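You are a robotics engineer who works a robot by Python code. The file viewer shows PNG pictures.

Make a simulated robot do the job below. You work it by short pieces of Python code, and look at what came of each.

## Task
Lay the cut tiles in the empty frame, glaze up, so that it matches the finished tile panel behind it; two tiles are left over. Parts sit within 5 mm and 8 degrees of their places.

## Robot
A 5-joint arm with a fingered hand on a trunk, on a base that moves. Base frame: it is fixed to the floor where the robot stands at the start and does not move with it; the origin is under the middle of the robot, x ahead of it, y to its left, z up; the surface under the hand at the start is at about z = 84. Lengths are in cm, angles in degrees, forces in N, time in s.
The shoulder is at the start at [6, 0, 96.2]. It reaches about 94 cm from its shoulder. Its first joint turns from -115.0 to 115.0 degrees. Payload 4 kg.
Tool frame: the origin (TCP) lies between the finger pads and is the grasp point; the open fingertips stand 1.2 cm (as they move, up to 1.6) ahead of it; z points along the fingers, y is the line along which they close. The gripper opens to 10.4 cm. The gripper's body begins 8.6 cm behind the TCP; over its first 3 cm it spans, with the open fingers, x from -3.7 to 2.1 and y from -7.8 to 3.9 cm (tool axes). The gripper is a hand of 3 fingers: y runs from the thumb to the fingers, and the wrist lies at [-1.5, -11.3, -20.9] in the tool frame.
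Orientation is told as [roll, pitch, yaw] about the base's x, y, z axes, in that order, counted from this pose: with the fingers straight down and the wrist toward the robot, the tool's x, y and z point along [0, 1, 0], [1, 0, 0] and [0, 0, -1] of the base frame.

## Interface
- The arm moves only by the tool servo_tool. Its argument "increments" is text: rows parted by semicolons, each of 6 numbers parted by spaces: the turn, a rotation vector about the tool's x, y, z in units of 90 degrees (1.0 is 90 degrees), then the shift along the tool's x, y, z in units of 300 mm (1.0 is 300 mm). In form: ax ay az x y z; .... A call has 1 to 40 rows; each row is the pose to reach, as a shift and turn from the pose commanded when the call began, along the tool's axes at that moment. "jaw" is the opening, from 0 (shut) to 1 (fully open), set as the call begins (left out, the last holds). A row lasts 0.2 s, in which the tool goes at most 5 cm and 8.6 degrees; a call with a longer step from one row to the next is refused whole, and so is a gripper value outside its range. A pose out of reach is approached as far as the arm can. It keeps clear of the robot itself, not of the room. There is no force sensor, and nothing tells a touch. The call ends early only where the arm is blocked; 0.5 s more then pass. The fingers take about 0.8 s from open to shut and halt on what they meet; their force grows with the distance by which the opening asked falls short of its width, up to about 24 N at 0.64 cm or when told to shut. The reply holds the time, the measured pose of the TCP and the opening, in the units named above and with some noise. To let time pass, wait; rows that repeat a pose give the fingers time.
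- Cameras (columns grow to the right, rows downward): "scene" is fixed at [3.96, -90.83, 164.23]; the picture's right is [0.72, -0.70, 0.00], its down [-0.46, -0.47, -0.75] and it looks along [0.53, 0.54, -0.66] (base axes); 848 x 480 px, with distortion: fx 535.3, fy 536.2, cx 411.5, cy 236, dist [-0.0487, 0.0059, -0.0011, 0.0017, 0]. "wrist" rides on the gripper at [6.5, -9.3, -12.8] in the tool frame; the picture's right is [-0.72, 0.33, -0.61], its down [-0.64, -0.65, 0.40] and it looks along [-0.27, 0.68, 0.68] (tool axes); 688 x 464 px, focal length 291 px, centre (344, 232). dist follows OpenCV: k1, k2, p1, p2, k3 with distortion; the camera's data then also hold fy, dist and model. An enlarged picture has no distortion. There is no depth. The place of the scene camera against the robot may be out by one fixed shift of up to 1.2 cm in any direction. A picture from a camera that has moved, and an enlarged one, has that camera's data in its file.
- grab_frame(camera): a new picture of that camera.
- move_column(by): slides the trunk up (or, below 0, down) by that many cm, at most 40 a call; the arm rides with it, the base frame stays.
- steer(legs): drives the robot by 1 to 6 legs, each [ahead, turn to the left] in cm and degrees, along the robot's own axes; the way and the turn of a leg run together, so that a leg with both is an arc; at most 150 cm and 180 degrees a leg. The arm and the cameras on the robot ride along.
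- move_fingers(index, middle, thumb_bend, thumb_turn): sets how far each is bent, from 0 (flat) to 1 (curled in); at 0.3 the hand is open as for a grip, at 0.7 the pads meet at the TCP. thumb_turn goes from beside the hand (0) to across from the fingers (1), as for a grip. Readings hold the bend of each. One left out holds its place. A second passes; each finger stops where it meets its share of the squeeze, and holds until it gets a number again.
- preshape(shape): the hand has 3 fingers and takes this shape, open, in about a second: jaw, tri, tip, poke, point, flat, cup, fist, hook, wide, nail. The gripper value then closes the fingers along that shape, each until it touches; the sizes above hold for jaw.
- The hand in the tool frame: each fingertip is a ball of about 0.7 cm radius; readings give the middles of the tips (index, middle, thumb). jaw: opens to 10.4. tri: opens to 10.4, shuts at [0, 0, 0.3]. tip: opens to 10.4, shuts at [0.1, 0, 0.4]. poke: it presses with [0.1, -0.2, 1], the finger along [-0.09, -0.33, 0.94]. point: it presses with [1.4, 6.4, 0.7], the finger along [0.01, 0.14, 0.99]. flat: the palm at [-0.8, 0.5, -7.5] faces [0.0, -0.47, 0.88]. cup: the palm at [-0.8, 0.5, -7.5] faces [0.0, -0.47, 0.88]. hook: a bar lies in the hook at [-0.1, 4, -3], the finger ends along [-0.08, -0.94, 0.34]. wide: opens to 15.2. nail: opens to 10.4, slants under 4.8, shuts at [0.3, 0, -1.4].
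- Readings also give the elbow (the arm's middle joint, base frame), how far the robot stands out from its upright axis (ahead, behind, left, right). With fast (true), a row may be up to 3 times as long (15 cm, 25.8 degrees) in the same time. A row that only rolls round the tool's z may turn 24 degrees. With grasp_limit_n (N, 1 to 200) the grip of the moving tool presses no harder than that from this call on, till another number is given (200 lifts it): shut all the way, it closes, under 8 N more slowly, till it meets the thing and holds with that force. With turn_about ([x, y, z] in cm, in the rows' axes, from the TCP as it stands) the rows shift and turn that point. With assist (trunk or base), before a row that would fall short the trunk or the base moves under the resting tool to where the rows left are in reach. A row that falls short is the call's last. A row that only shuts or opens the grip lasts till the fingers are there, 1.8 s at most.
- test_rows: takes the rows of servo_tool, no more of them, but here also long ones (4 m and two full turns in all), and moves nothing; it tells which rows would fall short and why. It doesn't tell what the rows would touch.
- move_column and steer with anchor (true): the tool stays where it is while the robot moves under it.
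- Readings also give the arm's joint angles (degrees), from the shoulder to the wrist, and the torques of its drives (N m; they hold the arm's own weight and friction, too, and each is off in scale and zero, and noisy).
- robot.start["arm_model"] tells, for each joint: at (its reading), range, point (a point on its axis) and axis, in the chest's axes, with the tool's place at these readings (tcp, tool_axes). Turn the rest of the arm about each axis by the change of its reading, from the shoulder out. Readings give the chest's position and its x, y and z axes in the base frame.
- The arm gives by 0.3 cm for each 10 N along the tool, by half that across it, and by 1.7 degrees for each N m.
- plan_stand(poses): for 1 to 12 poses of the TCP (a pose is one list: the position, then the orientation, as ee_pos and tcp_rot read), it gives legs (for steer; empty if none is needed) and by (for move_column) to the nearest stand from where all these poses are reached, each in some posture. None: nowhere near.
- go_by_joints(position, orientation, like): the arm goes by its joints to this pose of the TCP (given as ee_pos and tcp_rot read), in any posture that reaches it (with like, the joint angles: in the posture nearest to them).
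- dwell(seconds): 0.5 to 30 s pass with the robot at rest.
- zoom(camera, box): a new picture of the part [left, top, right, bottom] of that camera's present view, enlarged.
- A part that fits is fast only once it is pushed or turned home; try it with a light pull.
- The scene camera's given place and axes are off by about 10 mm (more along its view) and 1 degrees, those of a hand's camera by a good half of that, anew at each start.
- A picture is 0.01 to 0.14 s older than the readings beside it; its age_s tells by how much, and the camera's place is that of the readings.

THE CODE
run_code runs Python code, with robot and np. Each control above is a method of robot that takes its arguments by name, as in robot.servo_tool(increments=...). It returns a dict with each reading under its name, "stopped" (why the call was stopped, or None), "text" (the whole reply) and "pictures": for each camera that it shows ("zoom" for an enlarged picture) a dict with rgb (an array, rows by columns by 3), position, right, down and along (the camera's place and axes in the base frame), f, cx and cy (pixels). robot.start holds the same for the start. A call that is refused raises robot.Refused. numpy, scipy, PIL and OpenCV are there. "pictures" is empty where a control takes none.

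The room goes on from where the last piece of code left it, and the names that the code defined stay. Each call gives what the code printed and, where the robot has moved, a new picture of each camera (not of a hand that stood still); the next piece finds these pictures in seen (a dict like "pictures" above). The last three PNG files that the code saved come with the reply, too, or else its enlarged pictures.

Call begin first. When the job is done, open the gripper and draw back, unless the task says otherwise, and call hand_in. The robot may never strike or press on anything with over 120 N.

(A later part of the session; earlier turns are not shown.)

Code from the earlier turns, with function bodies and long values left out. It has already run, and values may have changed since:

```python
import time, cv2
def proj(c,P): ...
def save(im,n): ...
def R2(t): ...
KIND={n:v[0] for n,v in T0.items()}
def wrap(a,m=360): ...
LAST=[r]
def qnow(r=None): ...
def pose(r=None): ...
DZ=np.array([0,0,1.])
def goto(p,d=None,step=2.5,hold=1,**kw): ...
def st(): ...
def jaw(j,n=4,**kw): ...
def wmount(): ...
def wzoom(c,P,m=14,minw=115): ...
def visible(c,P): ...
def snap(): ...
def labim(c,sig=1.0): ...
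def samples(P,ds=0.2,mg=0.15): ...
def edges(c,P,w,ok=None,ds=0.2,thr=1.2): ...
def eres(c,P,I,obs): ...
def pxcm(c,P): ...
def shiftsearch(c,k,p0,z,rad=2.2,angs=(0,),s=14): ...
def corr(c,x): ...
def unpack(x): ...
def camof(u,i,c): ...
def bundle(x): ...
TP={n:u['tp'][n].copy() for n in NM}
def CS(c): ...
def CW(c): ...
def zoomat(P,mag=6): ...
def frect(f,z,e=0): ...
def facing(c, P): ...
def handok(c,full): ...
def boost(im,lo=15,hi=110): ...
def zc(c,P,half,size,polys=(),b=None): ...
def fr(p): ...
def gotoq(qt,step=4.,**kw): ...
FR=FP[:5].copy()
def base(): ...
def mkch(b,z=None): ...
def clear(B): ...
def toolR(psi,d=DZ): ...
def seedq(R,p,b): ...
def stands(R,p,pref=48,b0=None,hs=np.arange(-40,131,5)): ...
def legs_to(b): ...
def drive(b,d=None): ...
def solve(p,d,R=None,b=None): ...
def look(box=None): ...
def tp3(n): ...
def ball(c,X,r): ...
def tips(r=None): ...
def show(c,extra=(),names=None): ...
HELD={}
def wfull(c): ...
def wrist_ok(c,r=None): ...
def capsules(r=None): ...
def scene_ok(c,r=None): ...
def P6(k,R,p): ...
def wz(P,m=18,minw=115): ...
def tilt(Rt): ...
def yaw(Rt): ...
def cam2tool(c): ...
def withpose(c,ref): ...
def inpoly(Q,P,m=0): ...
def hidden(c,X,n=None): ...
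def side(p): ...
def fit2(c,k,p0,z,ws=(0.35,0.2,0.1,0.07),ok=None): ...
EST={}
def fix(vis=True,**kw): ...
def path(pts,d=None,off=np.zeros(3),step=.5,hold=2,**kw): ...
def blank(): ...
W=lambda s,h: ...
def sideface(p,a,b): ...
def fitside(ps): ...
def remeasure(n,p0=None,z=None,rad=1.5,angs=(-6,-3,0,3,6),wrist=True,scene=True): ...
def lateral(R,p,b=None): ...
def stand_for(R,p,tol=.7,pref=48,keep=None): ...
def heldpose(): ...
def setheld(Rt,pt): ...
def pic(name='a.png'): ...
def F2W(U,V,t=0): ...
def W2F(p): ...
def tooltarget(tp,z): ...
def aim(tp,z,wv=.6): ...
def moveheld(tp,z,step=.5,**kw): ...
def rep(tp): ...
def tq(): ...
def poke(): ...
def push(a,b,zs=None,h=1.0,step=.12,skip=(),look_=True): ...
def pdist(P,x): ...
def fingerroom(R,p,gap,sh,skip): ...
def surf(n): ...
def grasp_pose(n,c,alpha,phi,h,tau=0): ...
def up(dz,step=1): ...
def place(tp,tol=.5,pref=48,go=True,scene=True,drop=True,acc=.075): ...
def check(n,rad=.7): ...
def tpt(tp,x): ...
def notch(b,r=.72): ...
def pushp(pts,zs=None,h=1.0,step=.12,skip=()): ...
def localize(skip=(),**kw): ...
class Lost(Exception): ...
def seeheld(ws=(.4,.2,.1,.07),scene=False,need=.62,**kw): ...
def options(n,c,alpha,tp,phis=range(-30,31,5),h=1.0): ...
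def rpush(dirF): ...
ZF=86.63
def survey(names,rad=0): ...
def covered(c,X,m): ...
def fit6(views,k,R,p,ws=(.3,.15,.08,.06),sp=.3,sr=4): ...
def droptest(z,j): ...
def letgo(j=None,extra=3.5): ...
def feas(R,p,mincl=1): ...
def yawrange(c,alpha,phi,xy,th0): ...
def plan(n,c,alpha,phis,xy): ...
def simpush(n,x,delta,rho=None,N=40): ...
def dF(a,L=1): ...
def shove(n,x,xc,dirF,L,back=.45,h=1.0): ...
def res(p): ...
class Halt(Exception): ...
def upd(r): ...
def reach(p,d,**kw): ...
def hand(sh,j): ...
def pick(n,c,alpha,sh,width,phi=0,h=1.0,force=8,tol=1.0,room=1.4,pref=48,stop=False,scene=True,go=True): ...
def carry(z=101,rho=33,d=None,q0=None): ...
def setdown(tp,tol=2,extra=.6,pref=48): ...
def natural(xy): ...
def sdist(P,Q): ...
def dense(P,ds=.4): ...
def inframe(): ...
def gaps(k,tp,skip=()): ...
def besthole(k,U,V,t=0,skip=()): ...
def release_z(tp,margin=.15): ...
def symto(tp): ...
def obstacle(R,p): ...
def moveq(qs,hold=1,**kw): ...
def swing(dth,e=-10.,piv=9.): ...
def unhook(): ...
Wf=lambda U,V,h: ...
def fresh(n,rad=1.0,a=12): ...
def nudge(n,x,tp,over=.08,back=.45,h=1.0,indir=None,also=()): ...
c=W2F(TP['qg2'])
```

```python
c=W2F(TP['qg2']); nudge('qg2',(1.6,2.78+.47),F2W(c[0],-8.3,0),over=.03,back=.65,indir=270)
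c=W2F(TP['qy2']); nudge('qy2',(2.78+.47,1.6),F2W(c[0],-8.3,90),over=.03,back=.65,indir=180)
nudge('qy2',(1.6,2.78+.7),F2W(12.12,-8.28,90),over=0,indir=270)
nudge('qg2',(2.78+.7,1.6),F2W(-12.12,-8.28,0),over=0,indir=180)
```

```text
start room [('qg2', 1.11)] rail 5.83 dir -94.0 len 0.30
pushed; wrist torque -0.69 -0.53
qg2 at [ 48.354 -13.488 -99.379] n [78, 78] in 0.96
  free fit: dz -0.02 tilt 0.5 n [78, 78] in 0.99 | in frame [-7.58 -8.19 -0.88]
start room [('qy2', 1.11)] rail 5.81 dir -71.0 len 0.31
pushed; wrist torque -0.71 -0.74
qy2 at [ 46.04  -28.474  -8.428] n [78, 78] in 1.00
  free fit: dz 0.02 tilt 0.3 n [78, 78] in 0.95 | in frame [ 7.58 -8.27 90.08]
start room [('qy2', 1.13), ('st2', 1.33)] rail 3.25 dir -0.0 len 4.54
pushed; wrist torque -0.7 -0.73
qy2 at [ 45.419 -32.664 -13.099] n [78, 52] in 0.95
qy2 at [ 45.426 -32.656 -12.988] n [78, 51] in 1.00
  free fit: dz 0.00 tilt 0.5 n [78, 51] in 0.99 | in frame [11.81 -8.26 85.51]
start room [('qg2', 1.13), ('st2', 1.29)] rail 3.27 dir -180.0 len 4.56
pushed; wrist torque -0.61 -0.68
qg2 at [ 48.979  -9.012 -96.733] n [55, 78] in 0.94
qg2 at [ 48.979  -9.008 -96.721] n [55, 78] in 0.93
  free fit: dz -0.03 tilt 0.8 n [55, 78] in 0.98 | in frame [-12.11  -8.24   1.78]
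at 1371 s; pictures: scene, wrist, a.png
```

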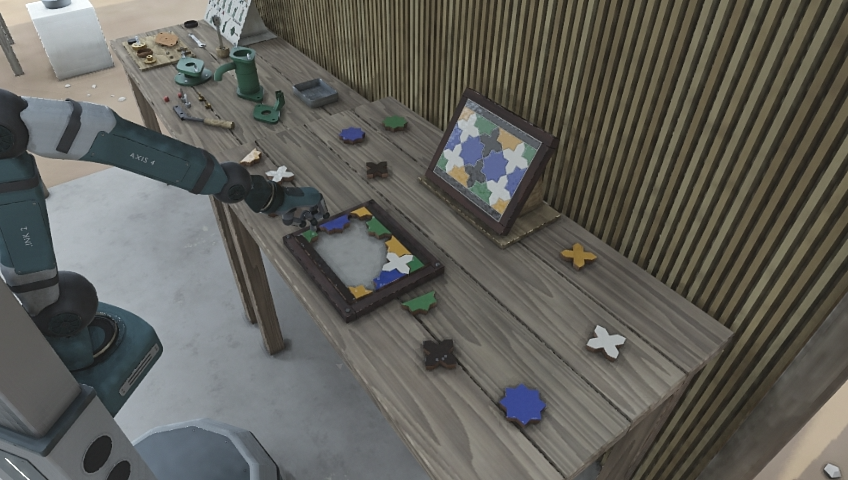

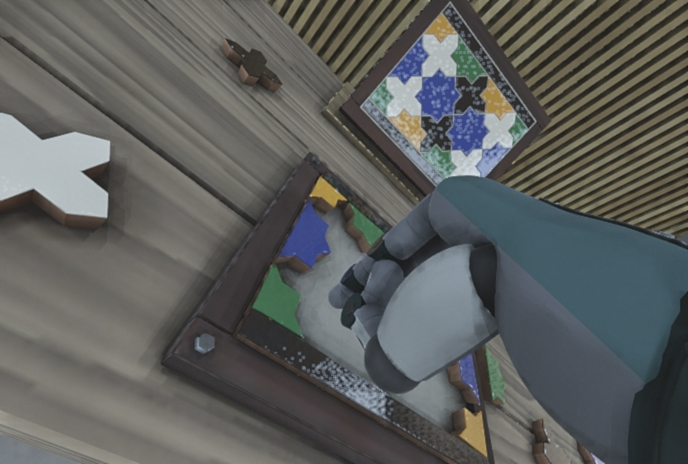

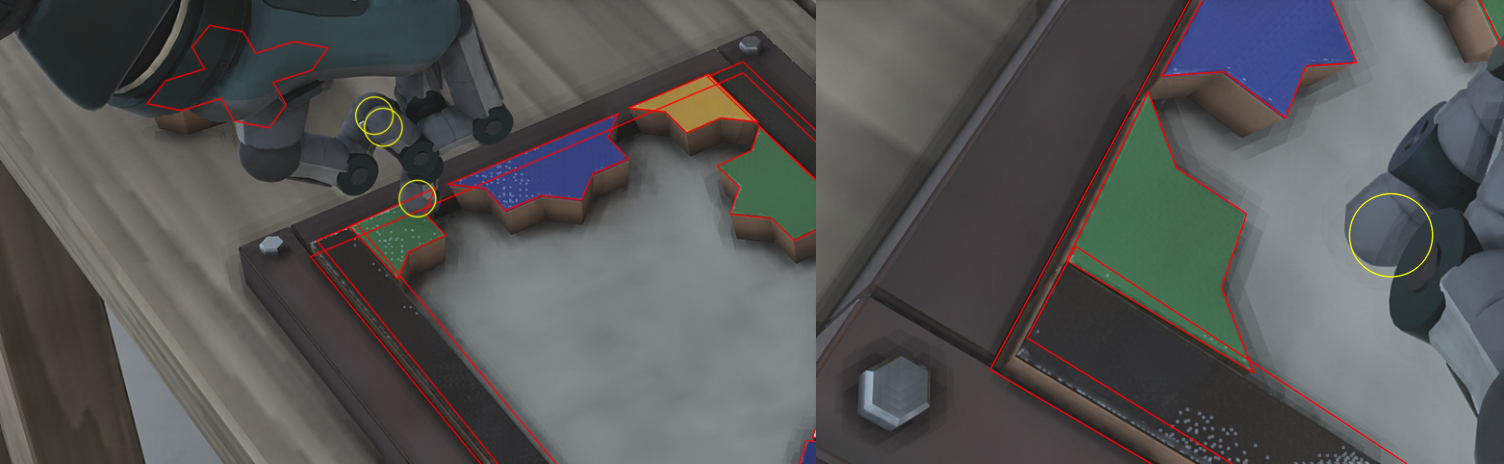

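```python
TP['st2']=F2W(0,-9.07,0)
nudge('qg2',(2.0,2.78+.47),F2W(-12.15,-8.28,0),over=.04,back=.6,indir=270)
nudge('qy2',(1.55,2.78+.68),F2W(12.17,-8.28,90),over=.06,indir=270)
c=W2F(TP['qy2'])
if abs(c[2]-90)>1 or c[1]>-8.2: nudge('qy2',(2.78+.47,1.9),F2W(12.15,-8.3,90),over=.04,back=.6,indir=180)
```

```text
start room [('qg2', 1.07), ('hb1', 1.55)] rail 1.90 dir -60.0 len 0.12
pushed; wrist torque -0.69 -0.58
qg2 at [ 49.068  -9.003 -97.573] n [78, 78] in 0.95
  free fit: dz -0.03 tilt 0.6 n [78, 78] in 1.00 | in frame [-12.12  -8.15   0.93]
start room [('qy2', 1.08)] rail 3.52 dir -52.0 len 0.37
pushed; wrist torque -0.83 -0.74
qy2 at [ 45.405 -32.839 -11.392] n [78, 55] in 0.95
  free fit: dz -0.00 tilt 0.5 n [78, 56] in 0.95 | in frame [11.99 -8.25 87.11]
start room [('qy2', 1.07), ('hb2', 1.5)] rail 1.84 dir -93.0 len 0.14
pushed; wrist torque -0.71 -0.59
qy2 at [ 45.372 -32.929  -8.458] n [78, 78] in 0.94
  free fit: dz -0.01 tilt 0.2 n [78, 78] in 0.95 | in frame [12.09 -8.27 90.05]
at 1401 s; pictures: scene, wrist, a.png
```

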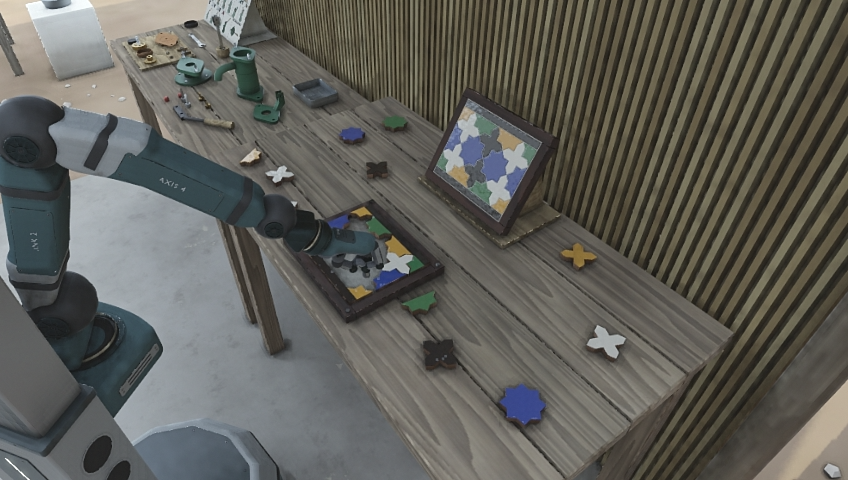

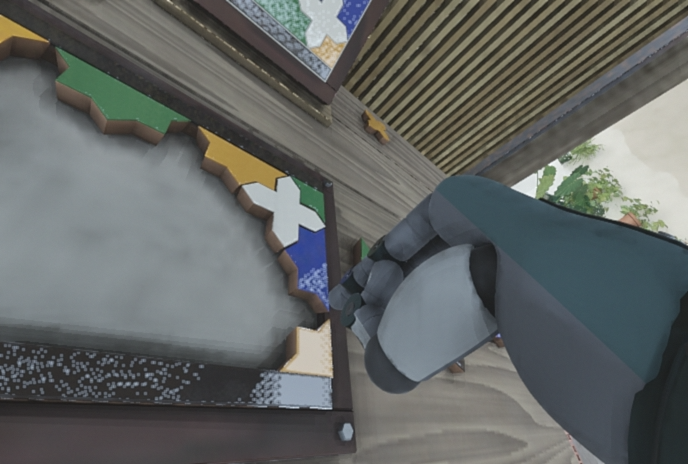

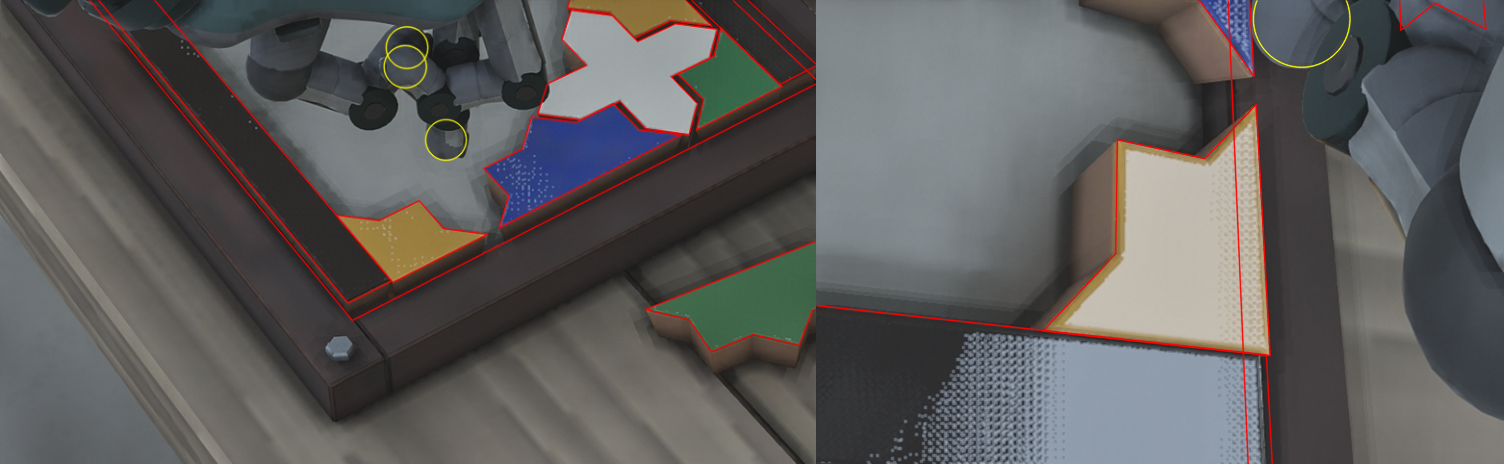

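```python
up(4); pick('hg1',(0,1.45),180,'tip',5.55,phi=30,h=1.0)
tp=F2W(3.5,-6.6,-14); print(feas(*tooltarget(tp,ZF)))
setdown(tp,tol=2,extra=.4)
```

```text
room ['hb2 6.4 rail 4.1', 'qg1 7.5 rail 5.3'] obst 19.1
drove [[0.0, 30.1], [19.1, 0.0], [0.0, -34.7]] err [-0.228 -0.002 -0.557]
base [ 6.4  8.4 24.4] rho 53.1 yaw err 0.21 q0 74
at grasp: err [ 0.04 -0.03 -0.09] yaw err 0.0 tq -0.6 -0.69 ['hb2', 'cw3', 'qg1', 'hy2', 'hg1', 'ck2']
gap 4.9 [-0.01, 3.01, 0.45] [0.02, -3.52, 0.28]
held hg1 tilt 2.0 moved [ 0.01  0.22 -0.09] [-1.9  0.2 -0.7] n [46, 63] in 1.00 sc 1.04 lm 6
(np.float64(16.861575529821167), array([  0.749, -52.051, -40.   ]), np.float64(40.0), np.float64(36.033356157883915), np.float64(3.81295288129337))
drove [[0.0, -119.9], [60.7, 0.0], [0.0, 55.3]] err [-1.349 -1.449 -0.067]
base [ -0.6 -53.5 -40.1] rho 42.0 yaw err 0.52 q0 -76
held hg1 tilt 5.6 moved [ 0.03  0.05 -0.13] [-2.7 -5.5 -0.2] n [38, 24] in 1.00 sc 0.94 lm 6
held hg1 tilt 3.2 moved [ 0.04  0.01 -0.03] [-0.1 -0.4  0.1] n [41, 23] in 1.00 sc 1.02 lm 6
held hg1 tilt 3.8 moved [ 0.03 -0.03  0.02] [-0.7 -0.3  1. ] n [39, 24] in 1.00 sc 0.98 lm 6
   off: xy [0.08 0.04] yaw -1.81 max 0.23 dz range 0.32 z 86.79
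tq -0.69
hg1 at [  48.4    -24.585 -114.466] n [67, 113] in 0.79
  free fit: dz -0.06 tilt 0.1 n [68, 114] in 0.98 | in frame [  3.39  -6.51 -15.96]
at 1456 s; pictures: scene, wrist, a.png
```

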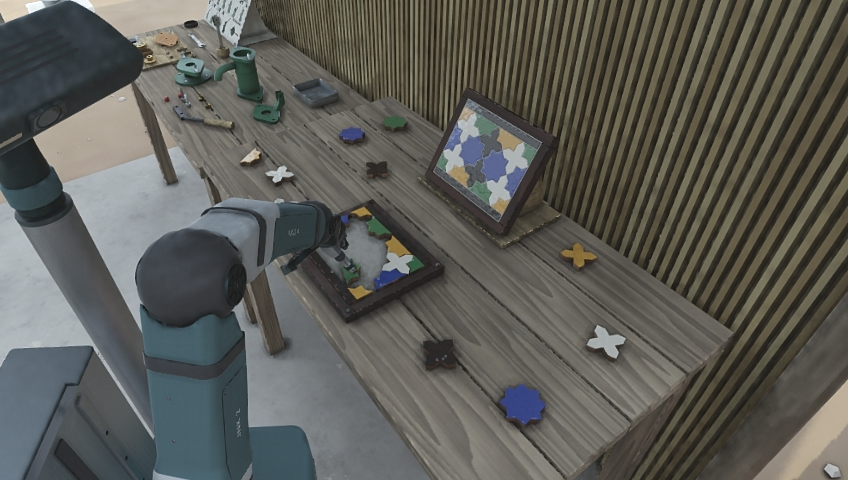

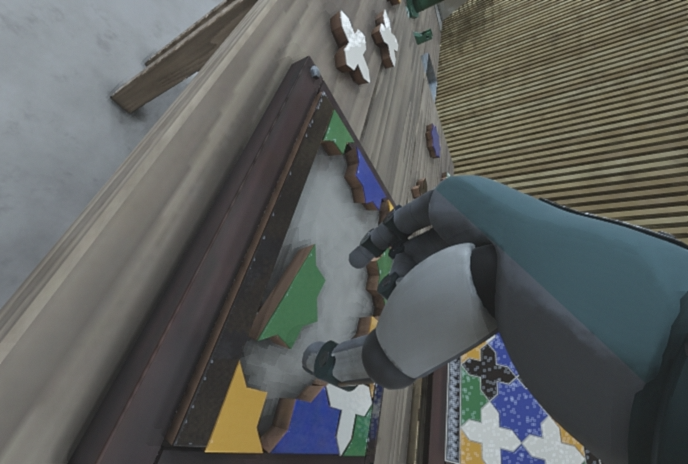

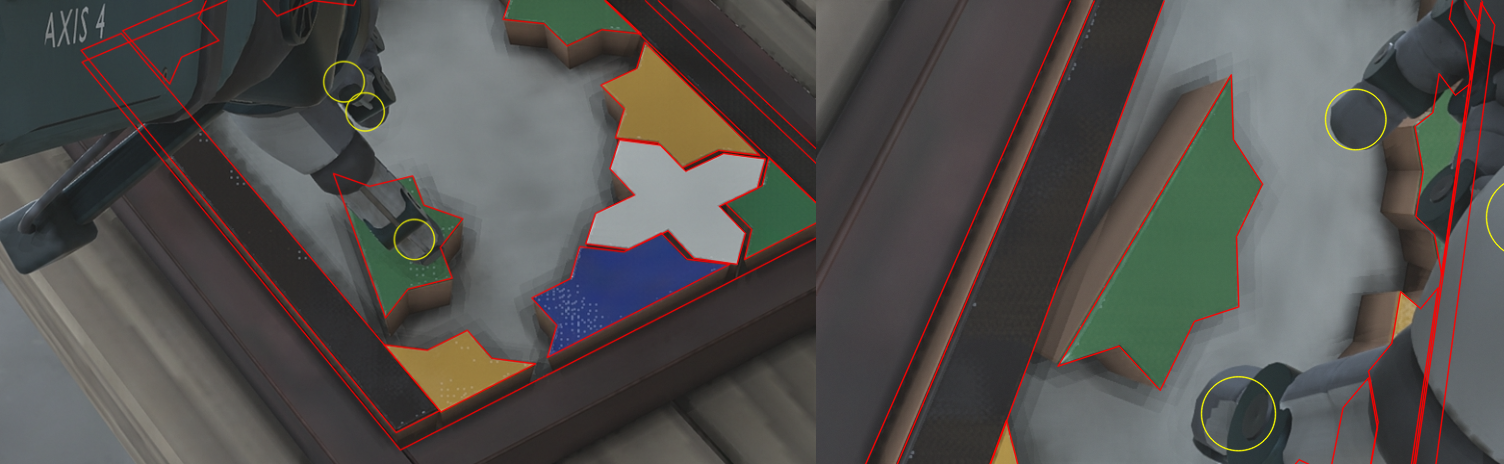

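```python
up(6); drive(np.array([-3.,-8.,30.]),DZ); fix(False)
nudge('hg1',(-1.65,2.78+.47),F2W(4.0,-8.27,0),over=.02,back=.7,indir=270)
```

```text
drove [[0.0, -46.8], [-45.5, 0.0], [0.0, 117.0]] err [-1.11   0.25  -1.764]
start room [('hg1', 1.17)] rail 7.67 dir -99.0 len 2.12
pushed; wrist torque -0.73 -0.68
hg1 at [ 46.598 -24.782 -98.811] n [113, 107] in 0.96
hg1 at [ 46.6   -24.773 -98.779] n [113, 108] in 1.00
  free fit: dz -0.00 tilt 0.3 n [113, 108] in 0.96 | in frame [ 3.84 -8.26 -0.28]
at 1493 s; pictures: scene, wrist, a.png
```

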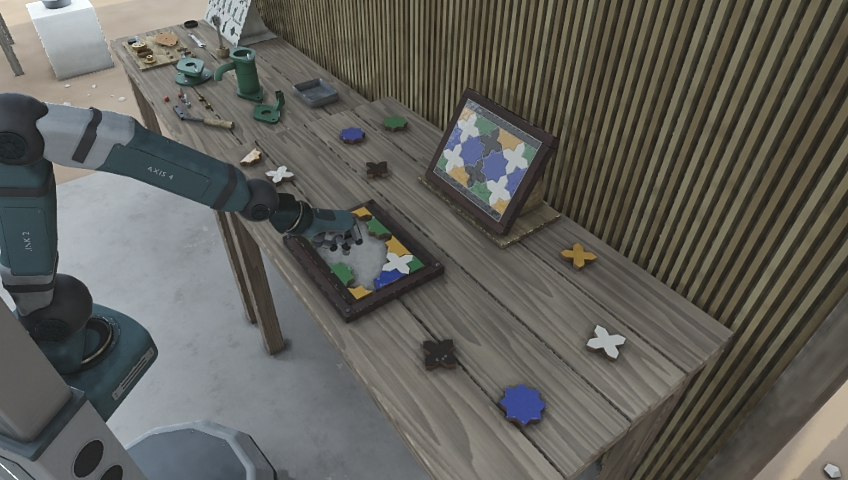

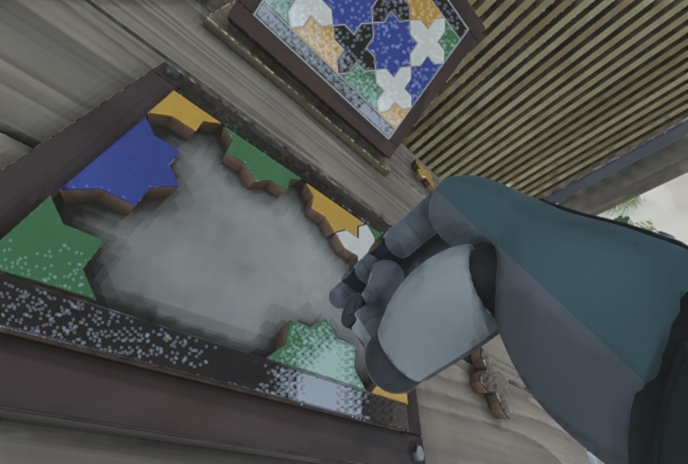

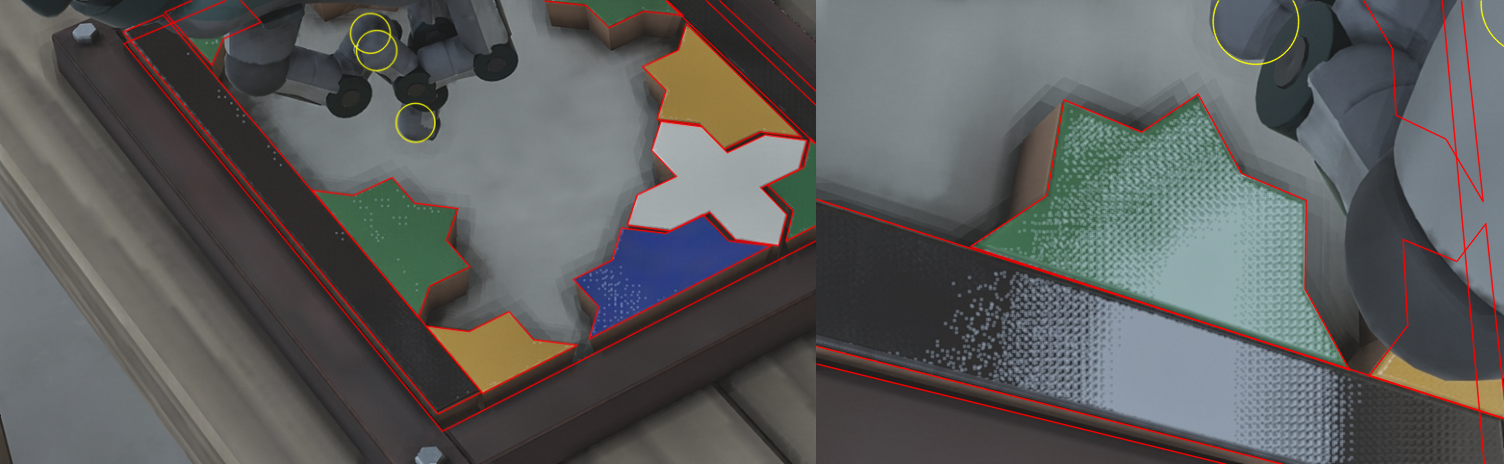

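```python
nudge('hg1',(-2.78-.68,1.7),F2W(4.04,-8.26,0),over=0,indir=0)
up(4); pick('hy1',(0,1.45),180,'tip',5.55,phi=30,h=1.0)
tp=F2W(-4.2,-6.5,-11); print(feas(*tooltarget(tp,ZF)),release_z(tp)-ZF)
setdown(tp,tol=2,extra=.3)
```

```text
start room [('hg1', 1.13)] rail 3.38 dir -5.0 len 0.20
pushed; wrist torque -0.67 -0.76
hg1 at [  46.669  -24.916 -100.134] n [113, 56] in 0.99
  free fit: dz -0.01 tilt 0.4 n [113, 56] in 0.98 | in frame [ 3.97 -8.17 -1.63]
room ['cw1 8.0 rail 33.4', 'cw1 11.8 rail 38.2'] obst 9.4
drove [[0.0, 66.0], [42.2, 0.0], [0.0, -44.1]] err [0.087 0.219 0.095]
base [-7.1 34.5 50.1] rho 48.0 yaw err -0.28 q0 59
at grasp: err [-0.14  0.1   0.03] yaw err 0.0 tq -0.72 -0.61 ['hy1', 'cw1']
gap 5.04 [-0.02, 2.91, 0.33] [0.05, -3.58, 0.3]
held hy1 tilt 2.1 moved [-0.31  0.26 -0.05] [-1.9 -0.7 -0.5] n [46, 54] in 0.92 sc 0.96 lm 1
(np.float64(14.665960229011336), array([ -0.247, -50.026, -40.   ]), np.float64(45.0), np.float64(39.140354249217864), np.float64(4.939673667646709)) 0.04000000000000625
drove [[0.0, 44.5], [-84.8, 0.0], [0.0, -134.6]] err [-1.233  0.866  0.775]
base [ -1.5 -49.2 -39.2] rho 45.3 yaw err -1.85 q0 -78
held hy1 tilt 5.0 moved [ 0.01  0.03 -0.1 ] [-1.5 -4.7 -0.2] n [43, 26] in 0.99 sc 0.98 lm 6
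held hy1 tilt 2.8 moved [-0.01  0.    0.  ] [-0.2 -0.2  0. ] n [45, 27] in 0.99 sc 0.99 lm 5
held hy1 tilt 3.1 moved [-0.   -0.    0.01] [-0.1  0.1 -0.1] n [43, 25] in 0.96 sc 0.96 lm 5
   off: xy [-0.08 -0.03] yaw -3.18 max 0.28 dz range 0.23 z 86.75
tq -0.77
hy1 at [  49.547  -16.96  -112.46 ] n [60, 113] in 0.95
  free fit: dz -0.03 tilt 0.3 n [61, 113] in 0.97 | in frame [ -4.32  -6.5  -13.96]
at 1561 s; pictures: scene, wrist, a.png
```

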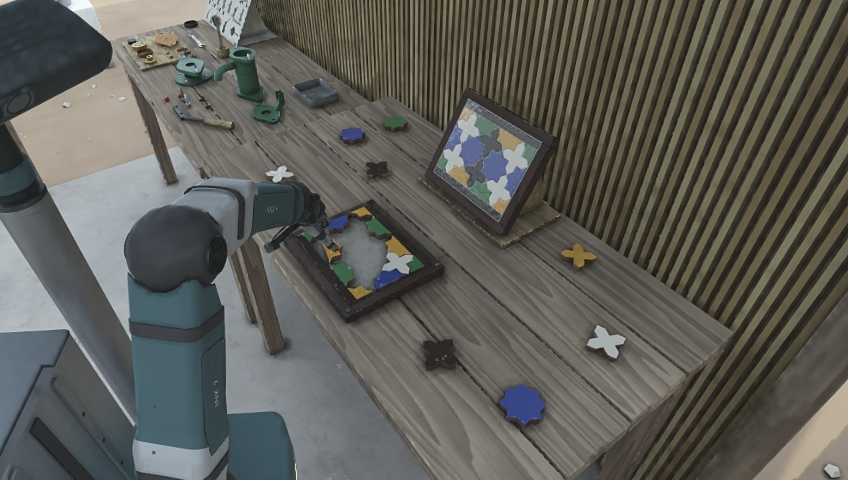

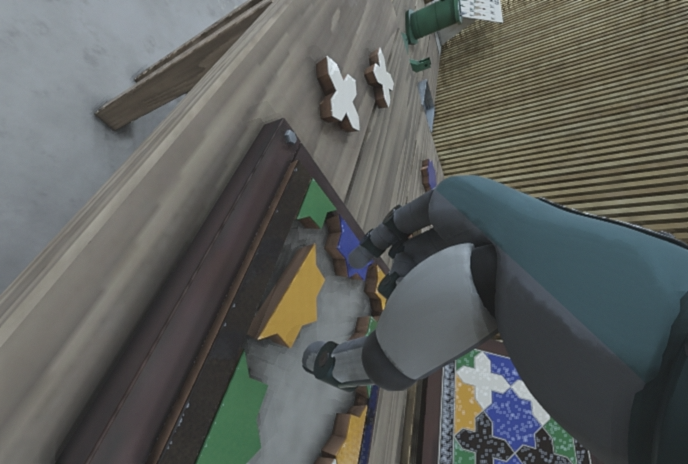

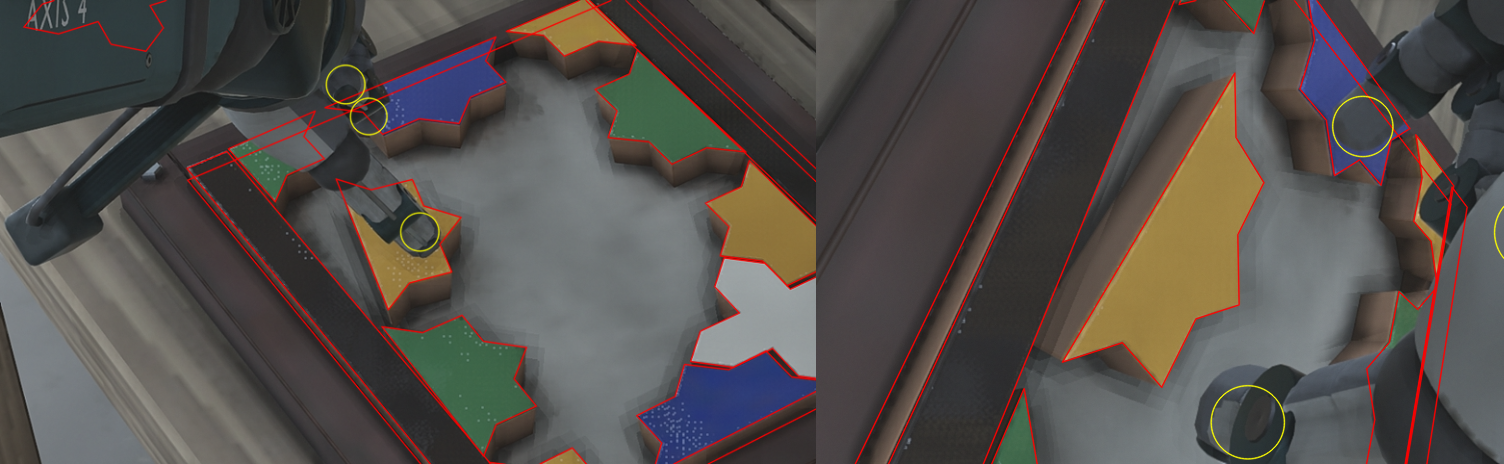

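```python
up(6); drive(np.array([-3.,-8.,30.]),DZ); fix(False)
nudge('hy1',(-1.65,2.78+.47),F2W(-3.97,-8.27,0),over=.02,back=.7,indir=270)
nudge('hg1',(-1.5,2.78+.47),F2W(4.1,-8.27,0),over=.03,back=.7,indir=270)
up(6); carry(d=DZ,q0=-10); survey([m for m in inframe()])
def overview(name='a.png',outline=False):
    cs=[zoomat(P,6) for P in frect(FR,86.5,-4.8)]; S=40
    U,V=np.meshgrid((np.arange(29*S)+.5)/S-14.5,12.5-(np.arange(25*S)+.5)/S); P=np.dstack([np.dstack([U,V])@R2(FR[2]).T+FR[:2],np.full_like(U,ZF)])
    out=np.zeros(U.shape+(3,),np.uint8); best=np.full(U.shape,-1e9)
    for c in cs:
        uv=proj(c,P).astype(np.float32); m=np.minimum(np.minimum(uv[...,0],848-uv[...,0]),np.minimum(uv[...,1],480-uv[...,1]))
        im=cv2.remap(c['rgb'],uv[...,0],uv[...,1],cv2.INTER_CUBIC); k=m>best; out[k]=im[k]; best=np.maximum(best,m)
    out=boost(out,0,210)
    if outline:
        for m in inframe():
            Q=(tp3(m)[:,:2]-FR[:2])@R2(FR[2]); cv2.polylines(out,[np.round((np.c_[Q[:,0]+14.5,12.5-Q[:,1]]*S-.5)*16).astype(np.int32)],True,(255,0,0),1,cv2.LINE_AA,4)
    save(out,name)
overview()
```

```text
drove [[0.0, -48.7], [-41.2, 0.0], [0.0, 117.9]] err [ 0.18  -0.72  -1.992]
start room [('hy1', 1.17)] rail 7.15 dir -103.0 len 2.13
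pushed; wrist torque -0.73 -0.49
hy1 at [ 47.766 -16.849 -98.535] n [113, 113] in 1.00
hy1 at [ 47.766 -16.848 -98.532] n [113, 113] in 1.00
  free fit: dz -0.02 tilt 0.3 n [113, 113] in 1.00 | in frame [-4.17 -8.28 -0.03]
start room [('hg1', 1.08)] rail 5.74 dir -75.0 len 0.15
pushed; wrist torque -0.78 -0.65
hg1 at [ 46.563 -24.959 -98.737] n [113, 106] in 1.00
  free fit: dz 0.00 tilt 0.4 n [113, 106] in 0.96 | in frame [ 4.03 -8.27 -0.23]
qg1 [ 12.15   8.29 180.  ] in 0.93 moved 0.00
qy1 [-12.13   8.31 -89.93] in 1.00 moved 0.01
qy2 [12.08 -8.27 90.04] in 0.98 moved 0.01
qg2 [-12.1   -8.15   0.91] in 0.98 moved 0.02
hy1 [-4.15 -8.28 -0.03] in 1.00 moved 0.02
hb1 [-12.05   0.02 -90.53] in 0.87 moved 0.06
hg1 [ 4.03 -8.27 -0.24] in 0.99 moved 0.00
hg2 [  -4.13    8.25 -179.35] in 1.00 moved 0.01
hy2 [  4.12   8.1  179.29] in 0.98 moved 0.02
hb2 [12.07 -0.03 90.24] in 0.93 moved 0.02
cw3 [ 8.2   4.15 88.93] in 1.00 moved 0.01
st1 [   0.      9.07 -179.99] in 0.67 moved 0.04
st2 [-0.   -9.07 -0.02] in 0.91 moved 0.00
at 1614 s; pictures: scene, wrist, a.png
```

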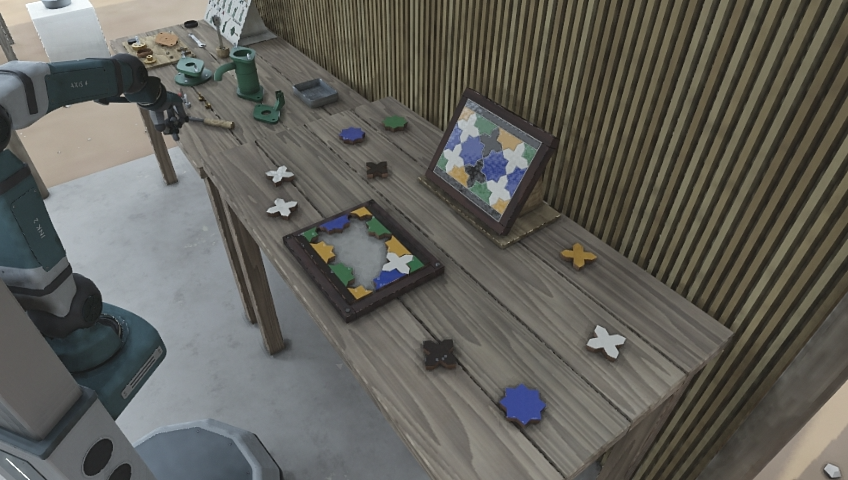

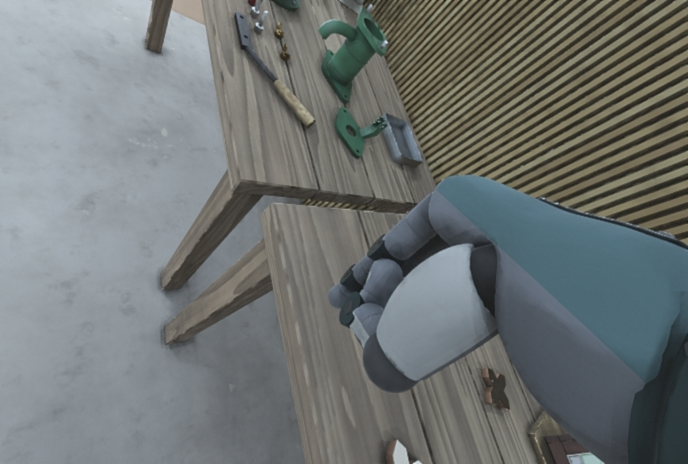

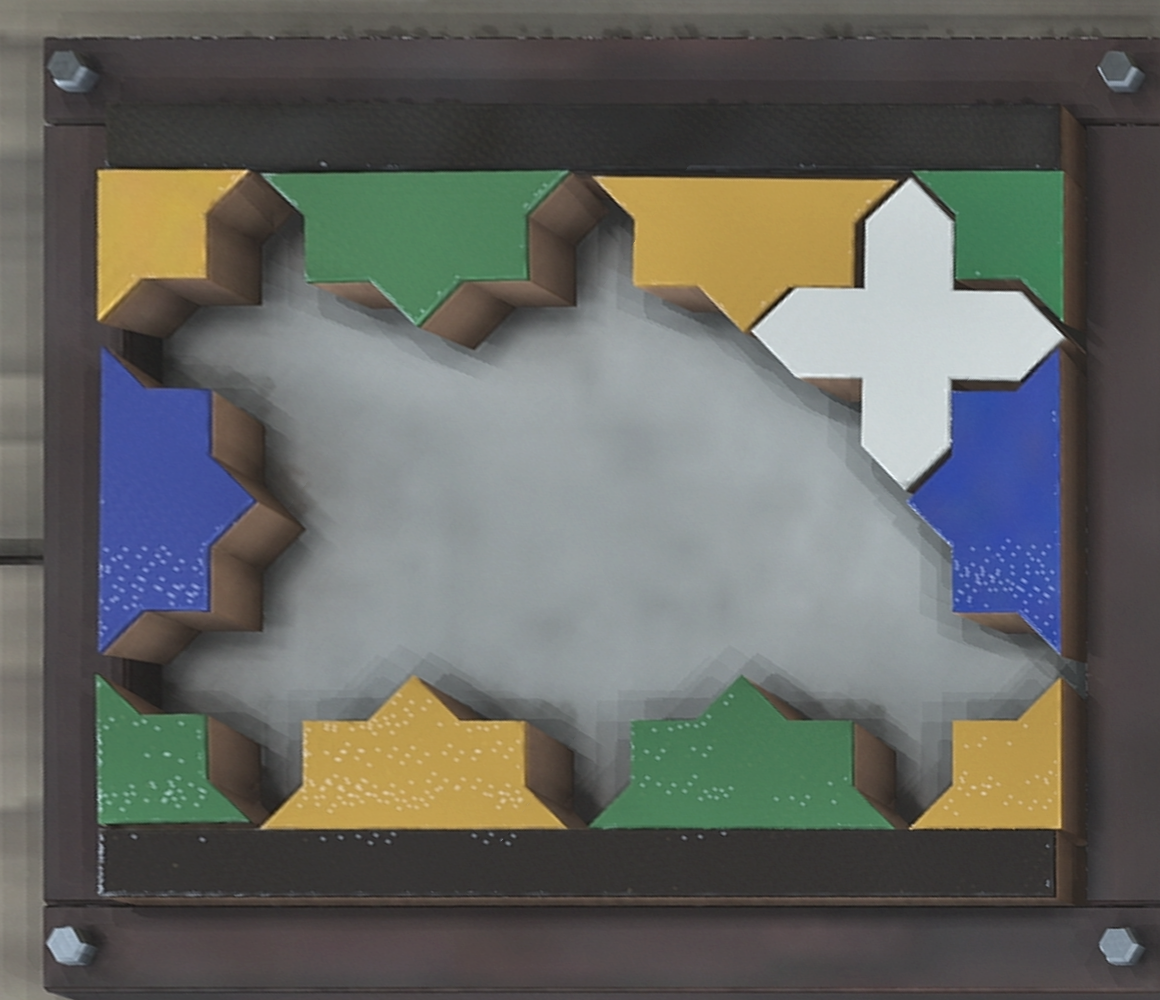

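```python
for U,V in [(-8.1,4.1),(-8.1,-4.1),(8.1,-4.1),(0,4.1),(0,-4.1)]: besthole('cross',U,V)
pick('cw2',(0,0),-135,'tip',3.75,phi=-10,h=1.2)
tp=symto(besthole('cross',-8.1,4.1)); place(tp,drop=False,acc=.06)
```

```text
hole [-8.05  4.12  1.03] {'qy1': np.float64(0.13), 'hb1': np.float64(0.1), 'hg2': np.float64(0.09), 'st1': np.float64(0.16)}
hole [-8.09 -4.06 -0.9 ] {'qg2': np.float64(0.09), 'hy1': np.float64(0.07), 'hb1': np.float64(0.1), 'st2': np.float64(0.22)}
hole [ 8.05 -4.09  0.2 ] {'qy2': np.float64(0.12), 'hg1': np.float64(0.11), 'hb2': np.float64(0.14), 'cw3': np.float64(0.4), 'st2': np.float64(0.19)}
hole [-0.    4.05 -0.28] {'hg2': np.float64(0.2), 'hy2': np.float64(0.18), 'cw3': np.float64(0.39), 'st1': np.float64(0.23)}
hole [-0.03 -4.07 -0.24] {'hy1': np.float64(0.21), 'hg1': np.float64(0.18), 'st2': np.float64(0.21)}
room ['cw1 8.9 rail 13.3', 'qg2 9.9 rail 7.6'] obst 29.6
drove [[0.0, 54.3], [52.2, 0.0], [0.0, -52.3]] err [-0.072  0.75  -0.066]
base [ 4.1 43.8 29.9] rho 48.6 yaw err -0.53 q0 77
at grasp: err [-0.09 -0.03 -0.02] yaw err -0.5 tq -0.66 -0.68 ['cw1', 'cw2', 'qy1', 'hg2', 'hb1', 'ck1']
gap 2.99 [0.05, 2.29, 0.35] [-0.02, -2.55, 0.34]
held cw2 tilt 0.3 moved [-0.05 -0.06 -0.02] [0.2 0.1 0.3] n [53, 57] in 0.85 sc 0.75 lm 6
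hole [-8.05  4.12  1.03] {'qy1': np.float64(0.13), 'hb1': np.float64(0.1), 'hg2': np.float64(0.09), 'st1': np.float64(0.16)}
az -40
drove [[0.0, 68.7], [-24.7, 0.0], [0.0, -68.7]] err [-0.087 -0.142 -0.823]
base [ 7.8 19.2 29.2] rho 47.9 yaw err 0.23 q0 70
held cw2 tilt 2.4 moved [0.03 0.09 0.06] [ 1.5 -1.8 -1.2] n [57, 53] in 0.85 sc 0.74 lm 6
   off: xy [0.25 0.23] yaw -0.83 max 0.39 dz range 0.24 z 90.36
release at 87.86 drop 1.23
held cw2 tilt 0.4 moved [-0.02  0.02  0.06] [-1.   0.3  2.1] n [55, 56] in 0.87 sc 0.75 lm 6
   off: xy [-0.11  0.03] yaw 2.27 max 0.27 dz range 0.04 z 88.46
held cw2 tilt 1.9 moved [0. 0. 0.] [ 0.  -0.1  0. ] n [55, 55] in 0.86 sc 0.74 lm 5
   off: xy [-0.01 -0.06] yaw 0.34 max 0.09 dz range 0.19 z 88.39
held cw2 tilt 2.0 moved [0.02 0.03 0.01] [ 0.1 -0.1 -1. ] n [54, 60] in 0.90 sc 0.80 lm 5
   off: xy [-0.01 -0.  ] yaw -0.70 max 0.05 dz range 0.25 z 87.92
tq -0.72
at 1662 s; pictures: scene, wrist, b.png
```

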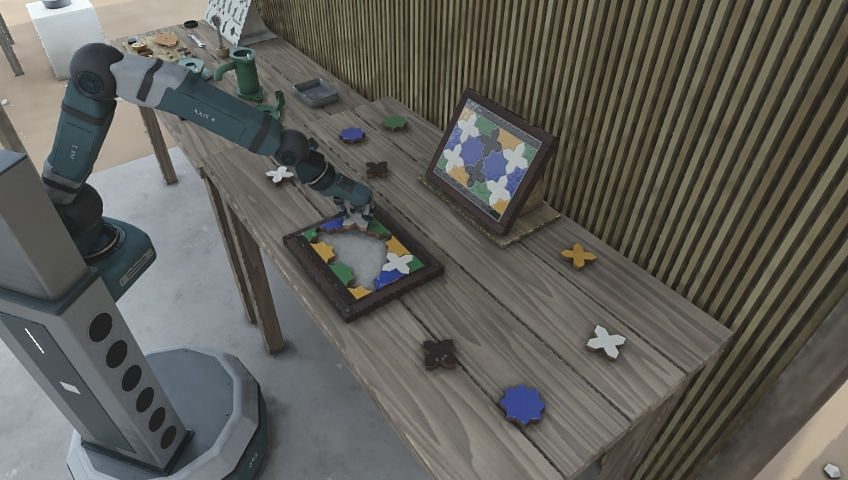

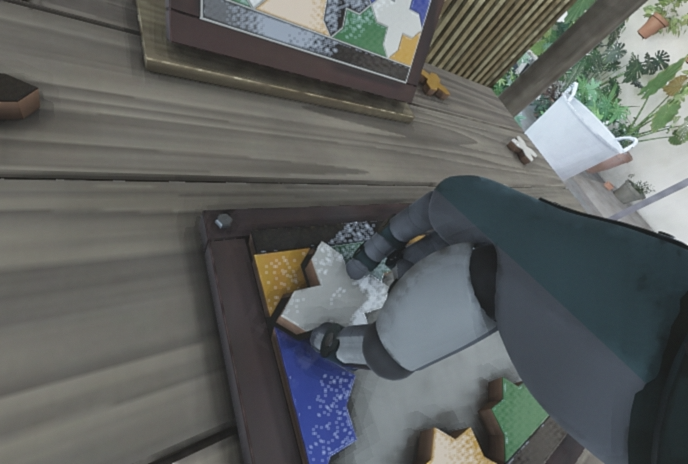

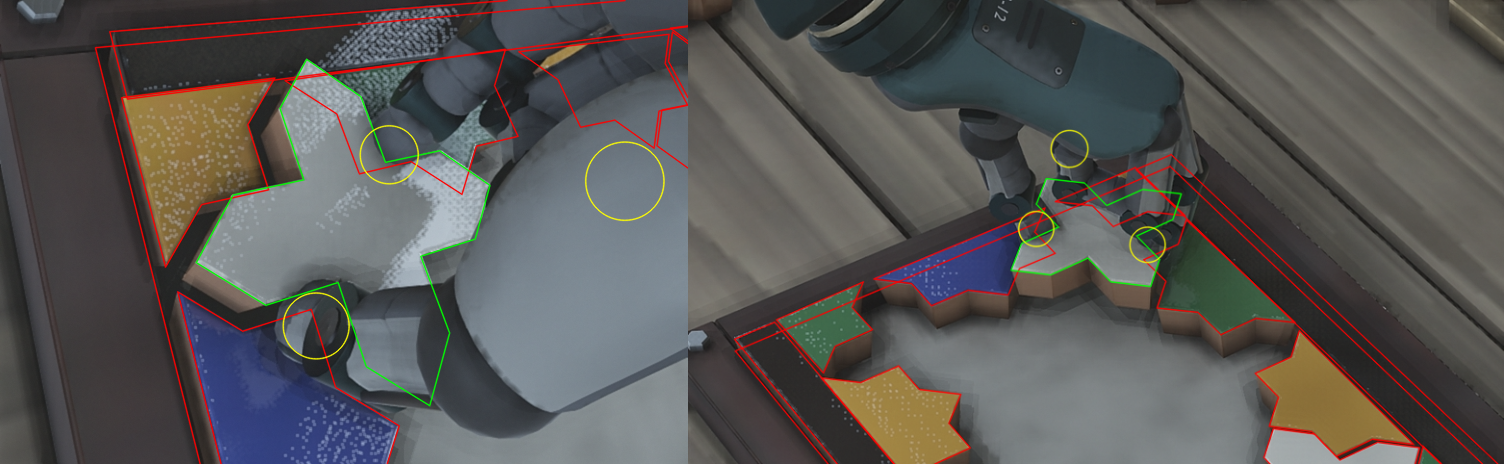

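```python
_caps=capsules
def capsules(r=None):
    r=r or LAST[0]; C=_caps(r); R,p=pose(r); T=lambda x:p+R@np.asarray(x,float)
    if r['shape'] in('tip','poke'): C+=[(T([-.9,-.3,-5]),T([-.9,.3,-2.9]),1.15),(T([-.9,.3,-2.9]),T([-1,4.6,-3.1]),1.3),(T([-1,4.6,-3.1]),T([-1,4,-8]),1.3)]
    C+=[(T([-.5,3,-8.5]),T([-.5,-3,-9]),2.9)]
    return C
seeheld(scene=True,ws=(.2,.1,.07)); rep(tp); seeheld(ws=(.2,.1,.07)); rep(tp); seeheld(scene=True,ws=(.2,.1,.07)); e=rep(tp)
if e<.12: letgo()
else: pic()
```

```text
held cw2 tilt 2.5 moved [-0.    0.01 -0.  ] [ 0.3 -0.3 -0. ] n [54, 48] in 0.92 sc 0.92 lm 5
   off: xy [-0.01  0.01] yaw -0.72 max 0.06 dz range 0.29 z 87.92
held cw2 tilt 1.5 moved [ 0.04 -0.08 -0.11] [-1.1  0.2  0.2] n [54] in 1.00 sc 1.02 lm 5
   off: xy [ 0.03 -0.07] yaw -0.49 max 0.11 dz range 0.16 z 87.81
held cw2 tilt 2.1 moved [-0.03  0.08  0.11] [ 0.8  0.1 -0.2] n [54, 48] in 0.93 sc 0.91 lm 5
   off: xy [-0.01  0.  ] yaw -0.67 max 0.05 dz range 0.25 z 87.93
cw2 at [ 60.62  -14.829  81.649] n [136, 112] in 0.97
  free fit: dz 0.00 tilt 0.3 n [136, 112] in 0.98 | in frame [  -8.07    4.13 -179.85]
at 1666 s; pictures: scene, wrist, a.png
```

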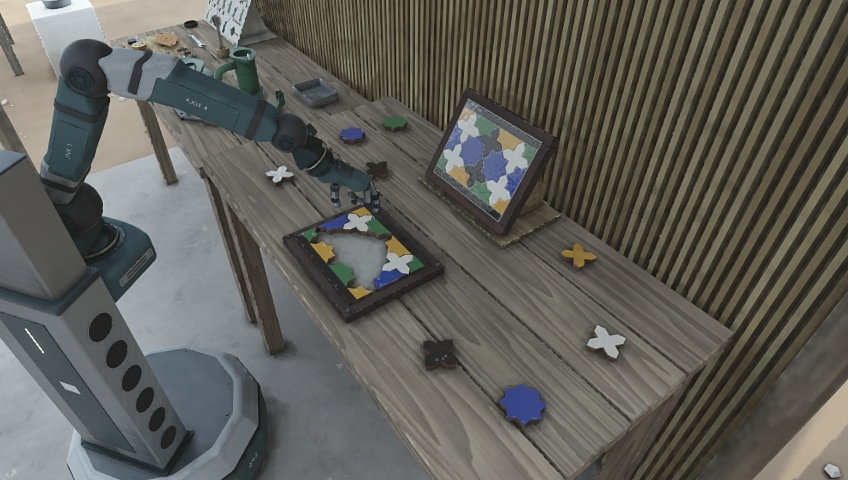

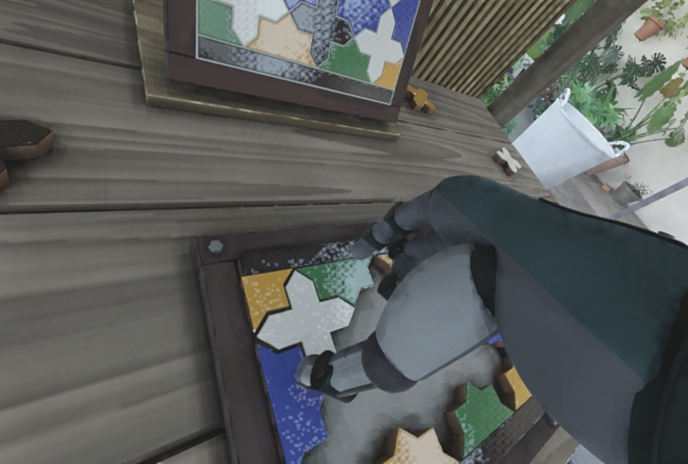

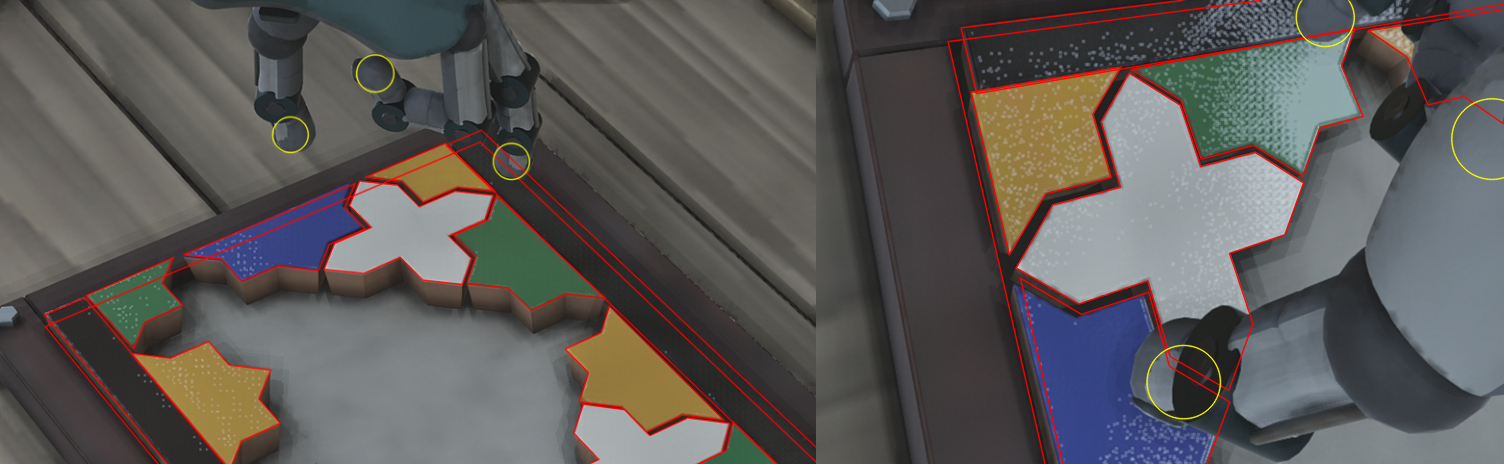

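```python
def quiet(f,*a,**k):
    import io,contextlib
    b=io.StringIO()
    try:
        with contextlib.redirect_stdout(b): r=f(*a,**k)
    except Exception:
        print(b.getvalue()); raise
    return r,b.getvalue().splitlines()
def dropin(U,V,names):
    k=KIND[HELD['n']]; up(4)
    R,p=pose(); b=base(); q=qnow(); carry()
    survey(names); tp=symto(besthole(k,U,V))
    _,L=quiet(place,tp,drop=False,acc=.06,tol=.4); print('\n'.join(L[:1]+[l for l in L if 'release' in l]+L[-3:]))
    e=rep(tp)
    if e<.13 and EST['score']>.7: letgo()
    else: print('not released'); pic()
    return tp
up(4); pick('cw1',(0,0),-45,'tip',3.75,phi=-10,h=1.2)
tp=dropin(-8.1,-4.1,['hb1','qg2','hy1','cw2','hg2','qy1'])
```

```text
room ['ck1 25.6 rail 23.4', 'sb1 19.0 rail 23.8'] obst 21.5
drove [[0.0, 32.3], [-22.0, 0.0], [0.0, 3.5]] err [-0.069 -0.412  0.544]
base [-2.8 -0.5 65.5] rho 48.2 yaw err 0.44 q0 58
at grasp: err [-0.04  0.06  0.04] yaw err 0.3 tq -0.63 -0.63 ['cw1', 'sb1']
gap 3.41 [0.04, 2.25, 0.45] [0.06, -2.46, 0.32]
held cw1 tilt 0.2 moved [0.02 0.09 0.04] [ 0.1 -0.1 -0.1] n [55, 57] in 0.88 sc 0.88 lm 1
hb1 [-12.12  -0.07 -88.91] in 0.88 moved 0.11
qg2 [-12.1   -8.15   0.92] in 0.97 moved 0.00
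hy1 [-4.16 -8.28 -0.03] in 1.00 moved 0.01
cw2 [  -8.08    4.13 -179.84] in 0.94 moved 0.01
hg2 [  -4.12    8.25 -179.41] in 0.89 moved 0.00
qy1 [-12.14   8.31 -89.94] in 0.98 moved 0.01
hole [-8.11 -4.08 -0.12] {'qg2': np.float64(0.1), 'hy1': np.float64(0.06), 'hb1': np.float64(0.06), 'cw2': np.float64(0.35), 'st2': np.float64(0.2)}
az -40
drove [[0.0, 14.3], [20.0, 0.0], [0.0, -34.8]] err [ 0.033 -0.17   0.223]
release at 87.77 drop 1.14
held cw1 tilt 1.0 moved [ 0.01 -0.04 -0.04] [ 0.   0.3 -2.6] n [54, 47] in 1.00 sc 1.01 lm 6
   off: xy [ 0.03 -0.  ] yaw -2.25 max 0.18 dz range 0.14 z 87.80
tq -0.8
   off: xy [ 0.03 -0.  ] yaw -2.25 max 0.18 dz range 0.14 z 87.80
not released
at 1702 s; pictures: scene, wrist, b.png, a.png
```

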